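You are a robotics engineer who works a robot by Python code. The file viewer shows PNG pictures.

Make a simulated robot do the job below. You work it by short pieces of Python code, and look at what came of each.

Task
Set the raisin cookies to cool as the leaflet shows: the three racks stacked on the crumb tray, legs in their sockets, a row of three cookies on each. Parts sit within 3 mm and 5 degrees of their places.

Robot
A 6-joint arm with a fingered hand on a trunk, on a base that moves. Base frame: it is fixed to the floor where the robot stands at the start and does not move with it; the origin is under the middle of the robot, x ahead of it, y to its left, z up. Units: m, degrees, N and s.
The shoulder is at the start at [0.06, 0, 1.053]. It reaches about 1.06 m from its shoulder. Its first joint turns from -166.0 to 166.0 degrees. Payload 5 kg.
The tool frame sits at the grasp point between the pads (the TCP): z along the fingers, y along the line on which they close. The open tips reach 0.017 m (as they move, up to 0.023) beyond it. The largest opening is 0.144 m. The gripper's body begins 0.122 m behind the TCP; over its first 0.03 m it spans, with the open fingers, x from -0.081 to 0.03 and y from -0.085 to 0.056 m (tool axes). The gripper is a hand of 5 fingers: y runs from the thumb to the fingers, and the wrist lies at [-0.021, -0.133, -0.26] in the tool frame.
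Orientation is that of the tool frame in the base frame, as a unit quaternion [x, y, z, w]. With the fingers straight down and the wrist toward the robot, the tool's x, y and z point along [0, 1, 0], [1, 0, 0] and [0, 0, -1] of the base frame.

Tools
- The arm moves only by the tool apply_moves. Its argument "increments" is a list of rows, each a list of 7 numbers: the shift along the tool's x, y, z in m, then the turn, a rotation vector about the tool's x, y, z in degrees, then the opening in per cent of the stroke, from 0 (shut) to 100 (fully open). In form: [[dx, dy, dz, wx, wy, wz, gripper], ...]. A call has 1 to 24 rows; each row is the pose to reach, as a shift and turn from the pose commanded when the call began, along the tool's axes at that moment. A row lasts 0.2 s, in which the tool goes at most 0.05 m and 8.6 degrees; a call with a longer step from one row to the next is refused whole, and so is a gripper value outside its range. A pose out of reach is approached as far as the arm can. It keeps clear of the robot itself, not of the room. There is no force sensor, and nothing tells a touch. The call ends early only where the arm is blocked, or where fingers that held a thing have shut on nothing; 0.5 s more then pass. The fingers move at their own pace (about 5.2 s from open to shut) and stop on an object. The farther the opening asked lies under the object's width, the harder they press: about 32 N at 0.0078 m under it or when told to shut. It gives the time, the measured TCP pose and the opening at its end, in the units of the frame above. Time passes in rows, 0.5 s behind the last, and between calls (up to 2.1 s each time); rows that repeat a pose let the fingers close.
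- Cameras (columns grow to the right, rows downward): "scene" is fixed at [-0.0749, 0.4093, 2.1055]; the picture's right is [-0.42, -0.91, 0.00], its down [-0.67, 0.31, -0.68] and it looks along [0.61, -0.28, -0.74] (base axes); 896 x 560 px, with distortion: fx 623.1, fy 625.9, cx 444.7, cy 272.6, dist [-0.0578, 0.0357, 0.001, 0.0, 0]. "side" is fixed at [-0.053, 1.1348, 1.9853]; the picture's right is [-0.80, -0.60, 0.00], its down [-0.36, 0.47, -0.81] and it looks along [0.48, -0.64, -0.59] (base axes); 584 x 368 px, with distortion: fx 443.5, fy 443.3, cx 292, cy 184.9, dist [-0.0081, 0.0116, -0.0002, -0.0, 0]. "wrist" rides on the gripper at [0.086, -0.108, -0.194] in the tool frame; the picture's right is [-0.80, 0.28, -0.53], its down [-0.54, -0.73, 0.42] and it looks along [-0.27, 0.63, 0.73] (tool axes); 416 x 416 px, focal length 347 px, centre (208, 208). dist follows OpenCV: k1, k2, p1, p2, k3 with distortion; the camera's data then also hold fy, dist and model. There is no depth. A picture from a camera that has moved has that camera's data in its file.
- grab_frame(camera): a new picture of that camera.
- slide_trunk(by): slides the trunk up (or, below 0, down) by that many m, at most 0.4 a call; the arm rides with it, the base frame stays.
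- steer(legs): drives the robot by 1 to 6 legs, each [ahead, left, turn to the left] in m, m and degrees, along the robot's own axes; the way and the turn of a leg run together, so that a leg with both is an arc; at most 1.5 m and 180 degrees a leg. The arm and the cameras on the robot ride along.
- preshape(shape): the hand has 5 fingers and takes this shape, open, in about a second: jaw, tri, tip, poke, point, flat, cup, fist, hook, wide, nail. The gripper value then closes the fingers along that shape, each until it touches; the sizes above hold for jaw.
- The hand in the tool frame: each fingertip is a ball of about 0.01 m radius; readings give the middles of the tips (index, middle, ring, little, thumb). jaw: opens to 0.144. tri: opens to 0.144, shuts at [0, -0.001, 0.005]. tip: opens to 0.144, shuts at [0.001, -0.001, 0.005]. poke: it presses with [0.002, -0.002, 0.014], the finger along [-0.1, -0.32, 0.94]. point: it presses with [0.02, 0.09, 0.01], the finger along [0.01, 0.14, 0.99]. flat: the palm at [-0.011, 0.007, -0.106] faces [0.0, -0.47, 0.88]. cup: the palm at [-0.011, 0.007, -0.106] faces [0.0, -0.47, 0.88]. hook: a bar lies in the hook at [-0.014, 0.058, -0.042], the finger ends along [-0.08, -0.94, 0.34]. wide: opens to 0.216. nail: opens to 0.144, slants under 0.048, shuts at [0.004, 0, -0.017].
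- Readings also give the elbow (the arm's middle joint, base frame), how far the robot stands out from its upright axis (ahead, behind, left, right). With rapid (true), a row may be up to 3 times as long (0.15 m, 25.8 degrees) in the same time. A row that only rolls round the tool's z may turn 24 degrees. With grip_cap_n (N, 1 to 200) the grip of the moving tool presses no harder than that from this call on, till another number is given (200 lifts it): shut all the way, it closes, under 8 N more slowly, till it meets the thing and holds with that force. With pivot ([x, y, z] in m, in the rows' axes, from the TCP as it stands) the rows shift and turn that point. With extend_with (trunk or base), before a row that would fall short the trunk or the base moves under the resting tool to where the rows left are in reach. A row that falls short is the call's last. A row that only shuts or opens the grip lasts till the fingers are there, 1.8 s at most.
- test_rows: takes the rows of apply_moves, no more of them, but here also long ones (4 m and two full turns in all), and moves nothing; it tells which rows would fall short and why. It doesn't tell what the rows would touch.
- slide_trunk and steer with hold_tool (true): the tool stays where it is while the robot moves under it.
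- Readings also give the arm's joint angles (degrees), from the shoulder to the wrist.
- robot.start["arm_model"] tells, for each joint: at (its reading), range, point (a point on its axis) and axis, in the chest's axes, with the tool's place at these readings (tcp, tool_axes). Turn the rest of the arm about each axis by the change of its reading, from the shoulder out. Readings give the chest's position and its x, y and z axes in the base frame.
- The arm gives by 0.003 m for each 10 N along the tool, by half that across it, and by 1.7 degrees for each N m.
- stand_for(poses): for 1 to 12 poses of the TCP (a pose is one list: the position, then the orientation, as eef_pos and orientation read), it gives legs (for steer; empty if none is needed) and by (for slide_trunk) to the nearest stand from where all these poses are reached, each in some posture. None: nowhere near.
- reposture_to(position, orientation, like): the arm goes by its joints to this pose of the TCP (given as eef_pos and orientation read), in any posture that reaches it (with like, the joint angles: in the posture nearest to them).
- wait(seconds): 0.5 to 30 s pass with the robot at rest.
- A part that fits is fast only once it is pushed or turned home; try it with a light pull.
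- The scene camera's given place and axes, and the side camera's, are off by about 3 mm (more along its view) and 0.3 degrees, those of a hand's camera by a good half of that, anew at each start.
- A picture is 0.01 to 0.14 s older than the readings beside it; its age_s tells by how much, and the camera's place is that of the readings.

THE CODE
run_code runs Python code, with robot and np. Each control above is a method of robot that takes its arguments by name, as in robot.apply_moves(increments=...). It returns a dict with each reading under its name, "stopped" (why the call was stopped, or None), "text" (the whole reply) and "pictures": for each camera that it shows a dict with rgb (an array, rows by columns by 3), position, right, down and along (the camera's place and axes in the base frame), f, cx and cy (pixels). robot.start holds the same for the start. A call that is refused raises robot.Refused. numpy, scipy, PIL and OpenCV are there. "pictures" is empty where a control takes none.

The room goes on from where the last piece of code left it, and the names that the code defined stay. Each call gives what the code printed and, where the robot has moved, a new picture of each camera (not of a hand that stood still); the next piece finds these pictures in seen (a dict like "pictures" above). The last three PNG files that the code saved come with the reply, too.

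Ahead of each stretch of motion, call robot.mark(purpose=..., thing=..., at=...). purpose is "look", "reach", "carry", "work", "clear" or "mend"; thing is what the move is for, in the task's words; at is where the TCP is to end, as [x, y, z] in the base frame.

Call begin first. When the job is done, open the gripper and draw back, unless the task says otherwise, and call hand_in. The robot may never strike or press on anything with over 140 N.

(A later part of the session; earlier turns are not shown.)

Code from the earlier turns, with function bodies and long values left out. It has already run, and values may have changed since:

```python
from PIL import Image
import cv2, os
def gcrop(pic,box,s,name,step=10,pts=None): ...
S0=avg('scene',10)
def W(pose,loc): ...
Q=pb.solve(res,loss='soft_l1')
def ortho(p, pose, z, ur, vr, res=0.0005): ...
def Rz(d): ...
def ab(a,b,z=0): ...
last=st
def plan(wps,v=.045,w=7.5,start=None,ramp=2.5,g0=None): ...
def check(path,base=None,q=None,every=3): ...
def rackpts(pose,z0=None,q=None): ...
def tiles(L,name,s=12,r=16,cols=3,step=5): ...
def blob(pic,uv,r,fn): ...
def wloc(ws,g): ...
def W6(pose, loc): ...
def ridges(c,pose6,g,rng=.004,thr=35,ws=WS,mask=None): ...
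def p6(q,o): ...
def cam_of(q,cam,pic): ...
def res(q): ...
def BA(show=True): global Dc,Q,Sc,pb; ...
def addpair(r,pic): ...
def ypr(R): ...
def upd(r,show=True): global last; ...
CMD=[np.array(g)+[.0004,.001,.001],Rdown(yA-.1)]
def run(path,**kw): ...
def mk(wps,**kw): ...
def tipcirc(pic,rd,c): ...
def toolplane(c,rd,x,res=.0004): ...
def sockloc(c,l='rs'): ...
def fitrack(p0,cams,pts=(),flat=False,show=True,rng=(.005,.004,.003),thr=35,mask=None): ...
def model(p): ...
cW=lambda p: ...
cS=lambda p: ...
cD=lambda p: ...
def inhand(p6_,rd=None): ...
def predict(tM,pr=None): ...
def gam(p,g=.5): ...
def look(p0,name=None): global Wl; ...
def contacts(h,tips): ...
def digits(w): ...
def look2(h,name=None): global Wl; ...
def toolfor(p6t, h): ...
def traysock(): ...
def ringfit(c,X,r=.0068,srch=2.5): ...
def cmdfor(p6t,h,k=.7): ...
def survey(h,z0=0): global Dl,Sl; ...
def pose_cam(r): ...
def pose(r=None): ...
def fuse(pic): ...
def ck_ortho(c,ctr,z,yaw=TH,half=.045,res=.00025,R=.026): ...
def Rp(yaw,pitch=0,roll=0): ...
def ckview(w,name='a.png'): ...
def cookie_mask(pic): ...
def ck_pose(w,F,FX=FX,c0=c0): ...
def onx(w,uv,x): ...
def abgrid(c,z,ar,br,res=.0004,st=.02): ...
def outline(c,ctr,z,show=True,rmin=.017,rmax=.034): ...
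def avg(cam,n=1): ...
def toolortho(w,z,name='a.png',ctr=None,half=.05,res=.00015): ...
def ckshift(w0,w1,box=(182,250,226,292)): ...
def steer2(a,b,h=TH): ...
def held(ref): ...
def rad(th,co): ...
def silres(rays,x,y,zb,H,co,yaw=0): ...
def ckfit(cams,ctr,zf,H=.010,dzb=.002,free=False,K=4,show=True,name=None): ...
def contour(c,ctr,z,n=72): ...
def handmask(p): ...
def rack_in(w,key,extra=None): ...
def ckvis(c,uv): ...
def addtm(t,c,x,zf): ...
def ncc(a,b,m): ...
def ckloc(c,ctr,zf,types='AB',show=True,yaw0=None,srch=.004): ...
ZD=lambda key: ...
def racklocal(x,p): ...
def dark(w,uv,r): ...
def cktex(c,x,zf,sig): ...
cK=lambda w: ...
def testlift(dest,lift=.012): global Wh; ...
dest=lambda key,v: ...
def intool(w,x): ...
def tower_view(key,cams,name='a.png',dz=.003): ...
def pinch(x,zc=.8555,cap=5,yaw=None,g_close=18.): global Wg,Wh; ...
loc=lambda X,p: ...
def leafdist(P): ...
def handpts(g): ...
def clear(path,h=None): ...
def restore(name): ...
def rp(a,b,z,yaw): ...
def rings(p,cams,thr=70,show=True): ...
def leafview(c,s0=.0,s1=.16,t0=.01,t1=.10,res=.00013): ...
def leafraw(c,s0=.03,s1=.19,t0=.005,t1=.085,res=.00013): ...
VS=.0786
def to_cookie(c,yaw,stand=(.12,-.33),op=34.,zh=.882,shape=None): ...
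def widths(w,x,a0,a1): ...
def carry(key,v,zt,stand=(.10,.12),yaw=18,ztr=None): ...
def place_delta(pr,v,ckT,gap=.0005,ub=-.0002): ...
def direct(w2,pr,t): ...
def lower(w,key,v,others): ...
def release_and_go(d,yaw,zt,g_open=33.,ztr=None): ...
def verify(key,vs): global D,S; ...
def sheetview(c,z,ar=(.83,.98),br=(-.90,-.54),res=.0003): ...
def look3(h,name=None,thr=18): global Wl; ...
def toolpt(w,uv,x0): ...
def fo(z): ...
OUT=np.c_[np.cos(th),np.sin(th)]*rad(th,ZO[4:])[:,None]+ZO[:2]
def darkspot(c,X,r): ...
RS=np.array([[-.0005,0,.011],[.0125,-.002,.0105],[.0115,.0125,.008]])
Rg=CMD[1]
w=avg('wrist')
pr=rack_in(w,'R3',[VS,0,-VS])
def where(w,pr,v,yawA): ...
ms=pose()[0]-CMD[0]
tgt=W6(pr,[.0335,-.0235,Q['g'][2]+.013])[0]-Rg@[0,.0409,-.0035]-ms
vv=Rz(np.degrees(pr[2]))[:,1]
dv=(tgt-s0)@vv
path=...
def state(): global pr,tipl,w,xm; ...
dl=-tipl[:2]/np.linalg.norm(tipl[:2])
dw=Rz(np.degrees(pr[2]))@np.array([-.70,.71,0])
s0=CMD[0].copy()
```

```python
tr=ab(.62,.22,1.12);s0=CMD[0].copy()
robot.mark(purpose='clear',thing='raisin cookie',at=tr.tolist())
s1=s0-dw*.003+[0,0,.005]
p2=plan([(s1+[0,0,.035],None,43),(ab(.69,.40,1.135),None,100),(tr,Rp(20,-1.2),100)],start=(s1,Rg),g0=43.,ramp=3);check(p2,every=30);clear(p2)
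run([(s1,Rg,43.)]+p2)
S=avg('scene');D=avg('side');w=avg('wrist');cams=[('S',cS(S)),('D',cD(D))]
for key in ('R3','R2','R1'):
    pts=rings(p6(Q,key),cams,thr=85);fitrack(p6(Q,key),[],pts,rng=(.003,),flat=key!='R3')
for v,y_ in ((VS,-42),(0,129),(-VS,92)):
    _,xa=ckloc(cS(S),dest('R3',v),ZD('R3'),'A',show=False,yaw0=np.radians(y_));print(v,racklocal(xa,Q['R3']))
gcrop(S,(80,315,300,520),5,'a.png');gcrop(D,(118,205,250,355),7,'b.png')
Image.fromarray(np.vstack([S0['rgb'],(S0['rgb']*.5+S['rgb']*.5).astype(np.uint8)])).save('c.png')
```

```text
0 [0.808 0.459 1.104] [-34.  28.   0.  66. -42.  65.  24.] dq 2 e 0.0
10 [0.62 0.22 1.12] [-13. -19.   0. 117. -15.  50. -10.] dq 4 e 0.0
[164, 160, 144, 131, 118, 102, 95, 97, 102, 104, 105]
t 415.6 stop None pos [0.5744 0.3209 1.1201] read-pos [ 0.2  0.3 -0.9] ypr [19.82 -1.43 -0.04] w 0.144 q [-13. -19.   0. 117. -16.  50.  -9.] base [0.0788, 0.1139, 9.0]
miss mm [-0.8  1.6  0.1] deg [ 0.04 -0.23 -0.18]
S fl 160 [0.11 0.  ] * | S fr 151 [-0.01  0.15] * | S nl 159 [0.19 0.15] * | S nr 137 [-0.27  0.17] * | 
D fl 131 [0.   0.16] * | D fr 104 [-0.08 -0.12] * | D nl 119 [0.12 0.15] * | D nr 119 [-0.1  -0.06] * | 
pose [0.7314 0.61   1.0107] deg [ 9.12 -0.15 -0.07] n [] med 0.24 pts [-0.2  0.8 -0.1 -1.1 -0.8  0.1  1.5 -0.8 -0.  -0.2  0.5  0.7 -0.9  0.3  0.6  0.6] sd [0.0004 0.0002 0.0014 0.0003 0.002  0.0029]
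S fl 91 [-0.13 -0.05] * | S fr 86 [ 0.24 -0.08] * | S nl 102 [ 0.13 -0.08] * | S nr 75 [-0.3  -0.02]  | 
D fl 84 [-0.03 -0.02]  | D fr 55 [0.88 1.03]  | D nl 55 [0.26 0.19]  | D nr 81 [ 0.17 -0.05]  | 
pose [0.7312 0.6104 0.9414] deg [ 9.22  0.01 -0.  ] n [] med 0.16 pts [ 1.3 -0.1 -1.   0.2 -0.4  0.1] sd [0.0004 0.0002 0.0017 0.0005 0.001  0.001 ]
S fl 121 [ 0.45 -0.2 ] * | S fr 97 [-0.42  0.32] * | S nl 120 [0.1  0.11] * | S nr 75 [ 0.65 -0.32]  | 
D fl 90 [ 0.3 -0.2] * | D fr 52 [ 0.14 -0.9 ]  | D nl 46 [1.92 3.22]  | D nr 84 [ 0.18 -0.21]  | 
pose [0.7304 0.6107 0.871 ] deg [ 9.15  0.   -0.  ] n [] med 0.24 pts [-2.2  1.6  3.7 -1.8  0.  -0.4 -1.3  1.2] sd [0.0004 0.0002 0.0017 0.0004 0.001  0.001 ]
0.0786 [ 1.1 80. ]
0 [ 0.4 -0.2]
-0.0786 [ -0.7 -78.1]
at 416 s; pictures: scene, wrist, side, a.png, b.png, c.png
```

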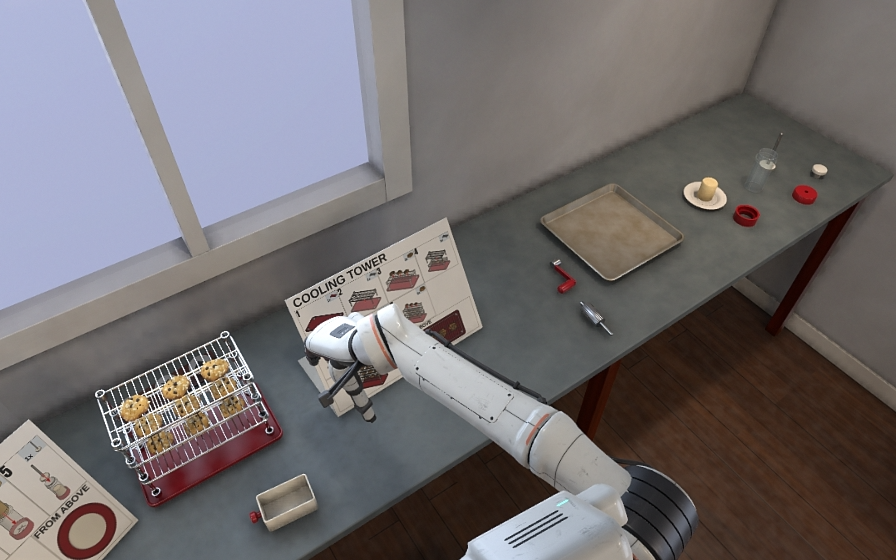

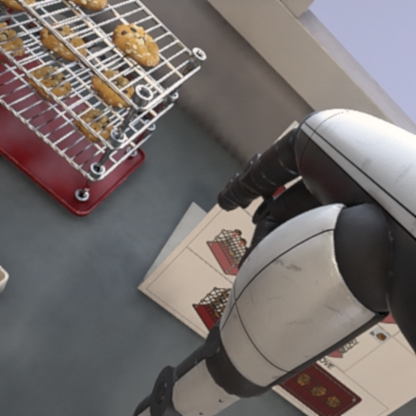

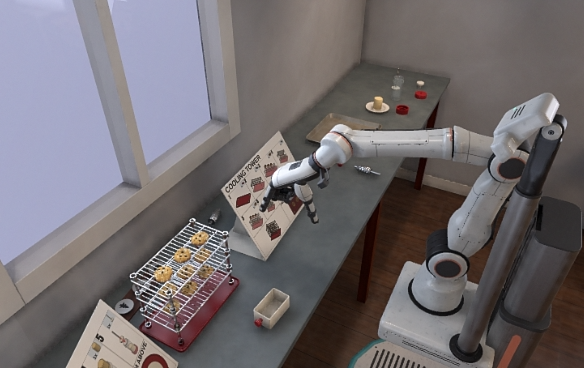

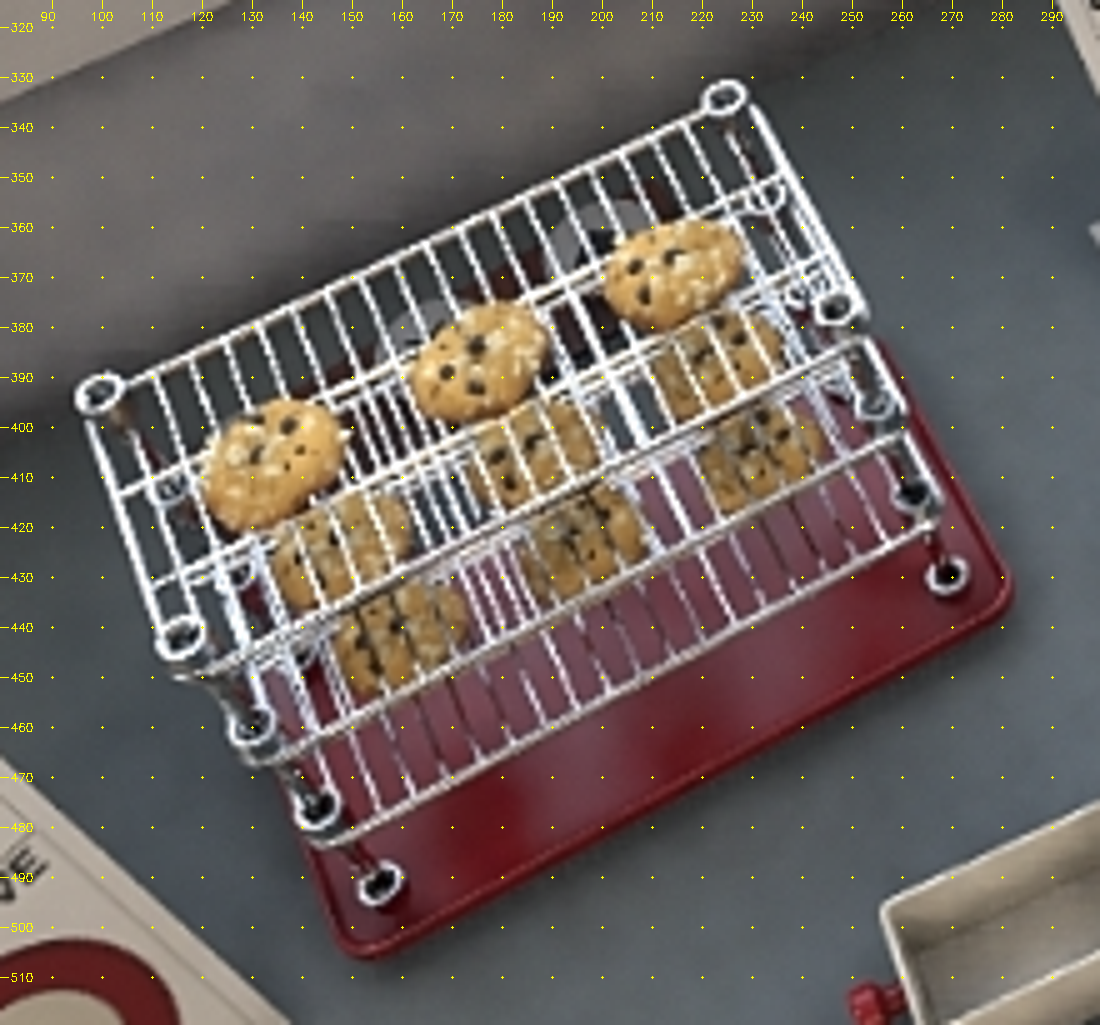

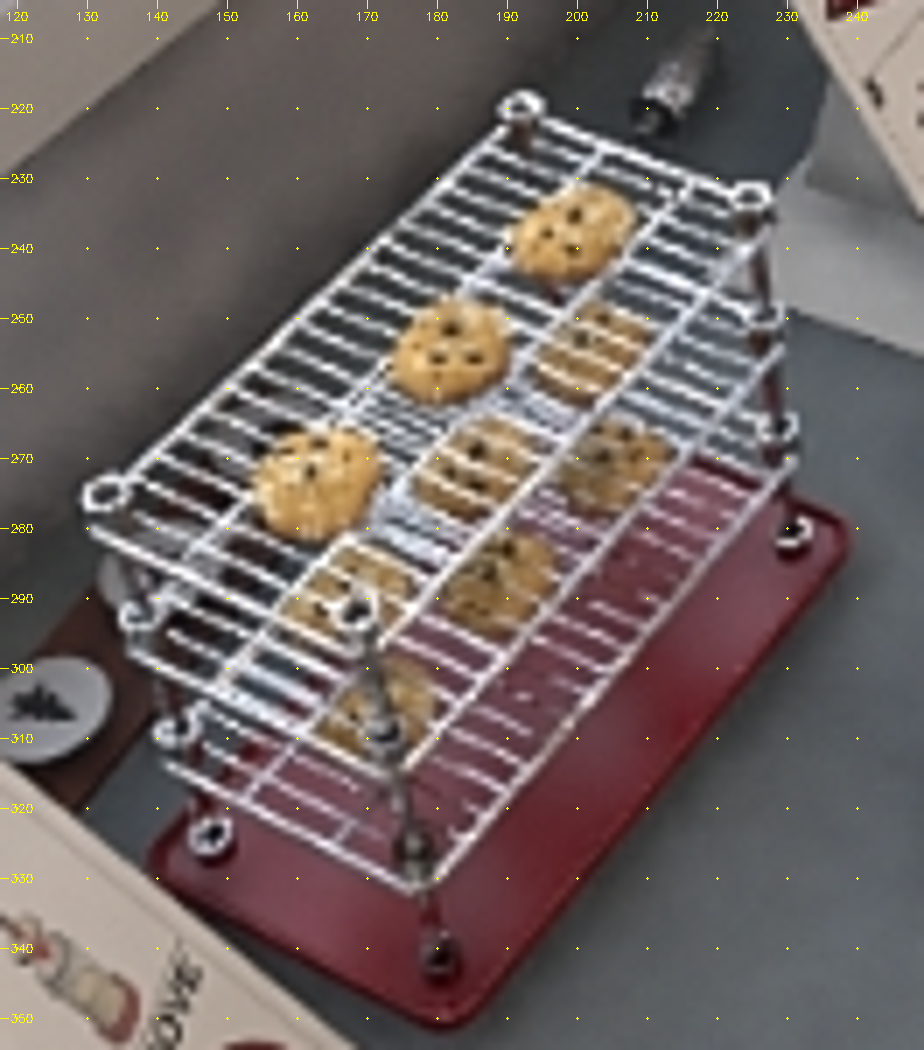

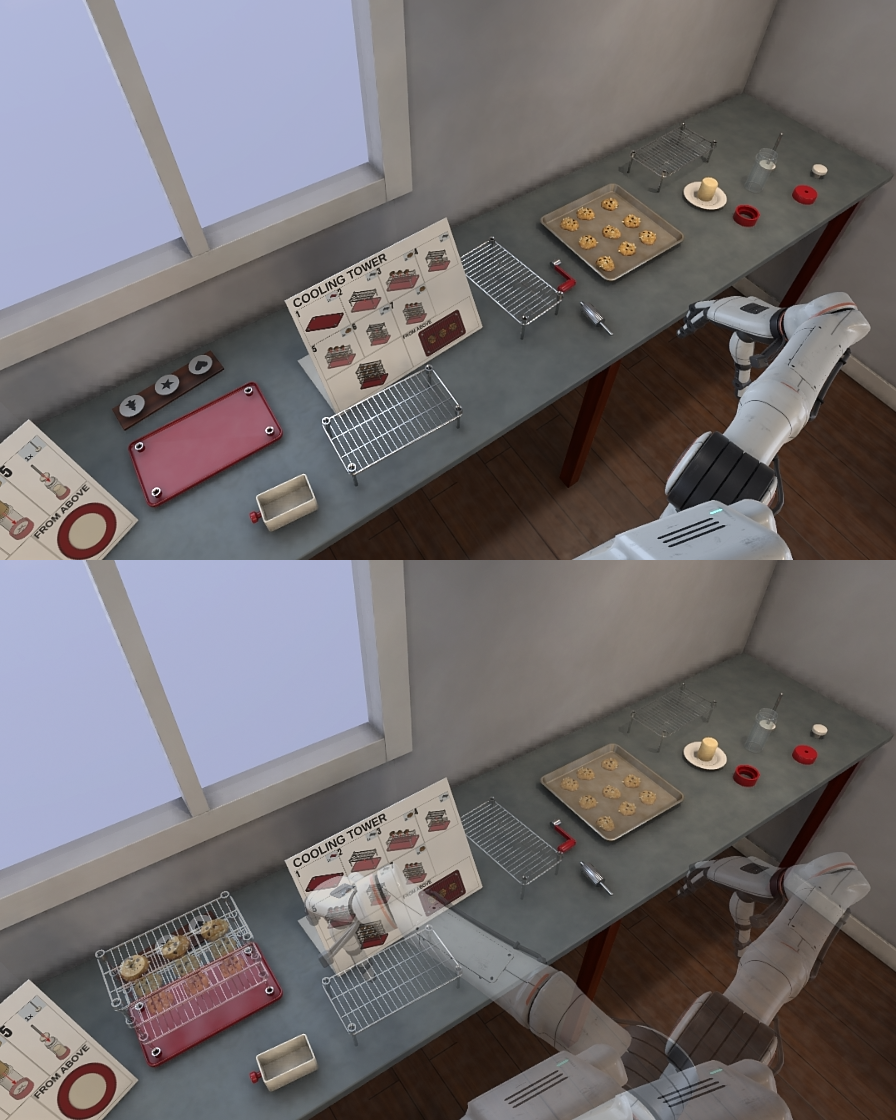

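```python
rows=[]
for key,yws in (('R3',(-42,128,92)),('R2',(107,100,-70)),('R1',(103,-59,-71))):
    pp_=p6(Q,key);im=ortho(cS(S),pp_,ZD(key)+.001,(-.035,.035),(-.125,.125),.0002)[0];C=cS(S)['position']
    for v,y_ in zip((VS,0,-VS),yws):
        P=OUT@Rz(y_-9.2)[:2,:2].T+[0,v];cv2.polylines(im,[np.c_[625-P[:,1]/.0002,175-P[:,0]/.0002].astype(np.int32)],True,(0,255,0),1)
        for r_ in RS:
            X=W([*dest(key,v)[:2],np.radians(y_)],r_+[0,0,ZD(key)])[0];X=C+(X-C)*(ZD(key)+.001-C[2])/(X[2]-C[2]);L=loc(X,pp_);cv2.circle(im,(int(625-L[1]/.0002),int(175-L[0]/.0002)),15,(0,255,255),1)
    rows.append(im)
Image.fromarray(np.vstack(rows)).save('a.png')
```

```text
at 416 s; pictures: a.png
```

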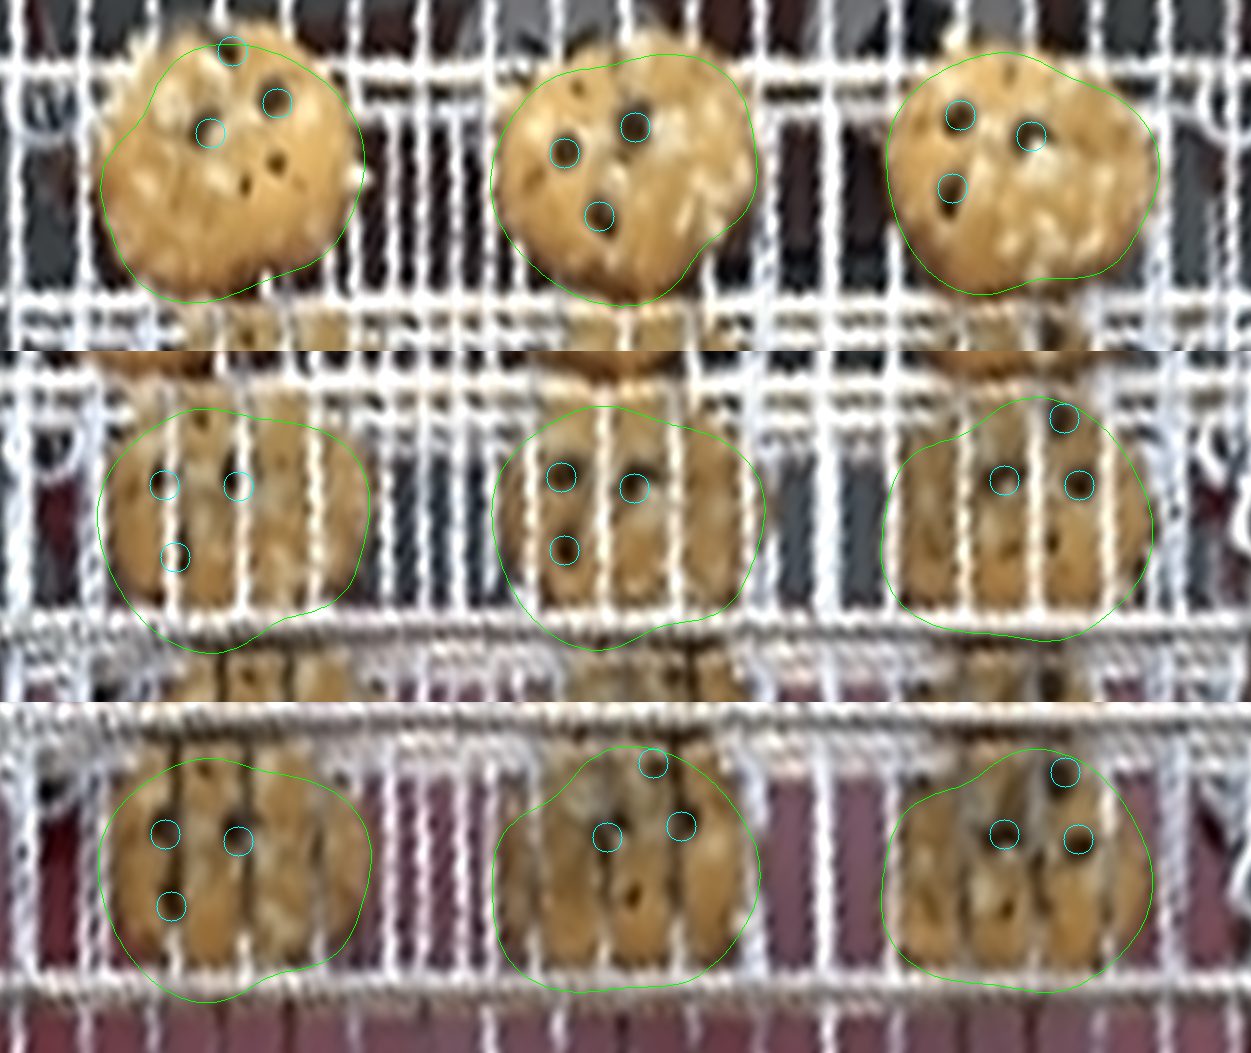

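Request:
hand_in()

```text
Handed in.
```

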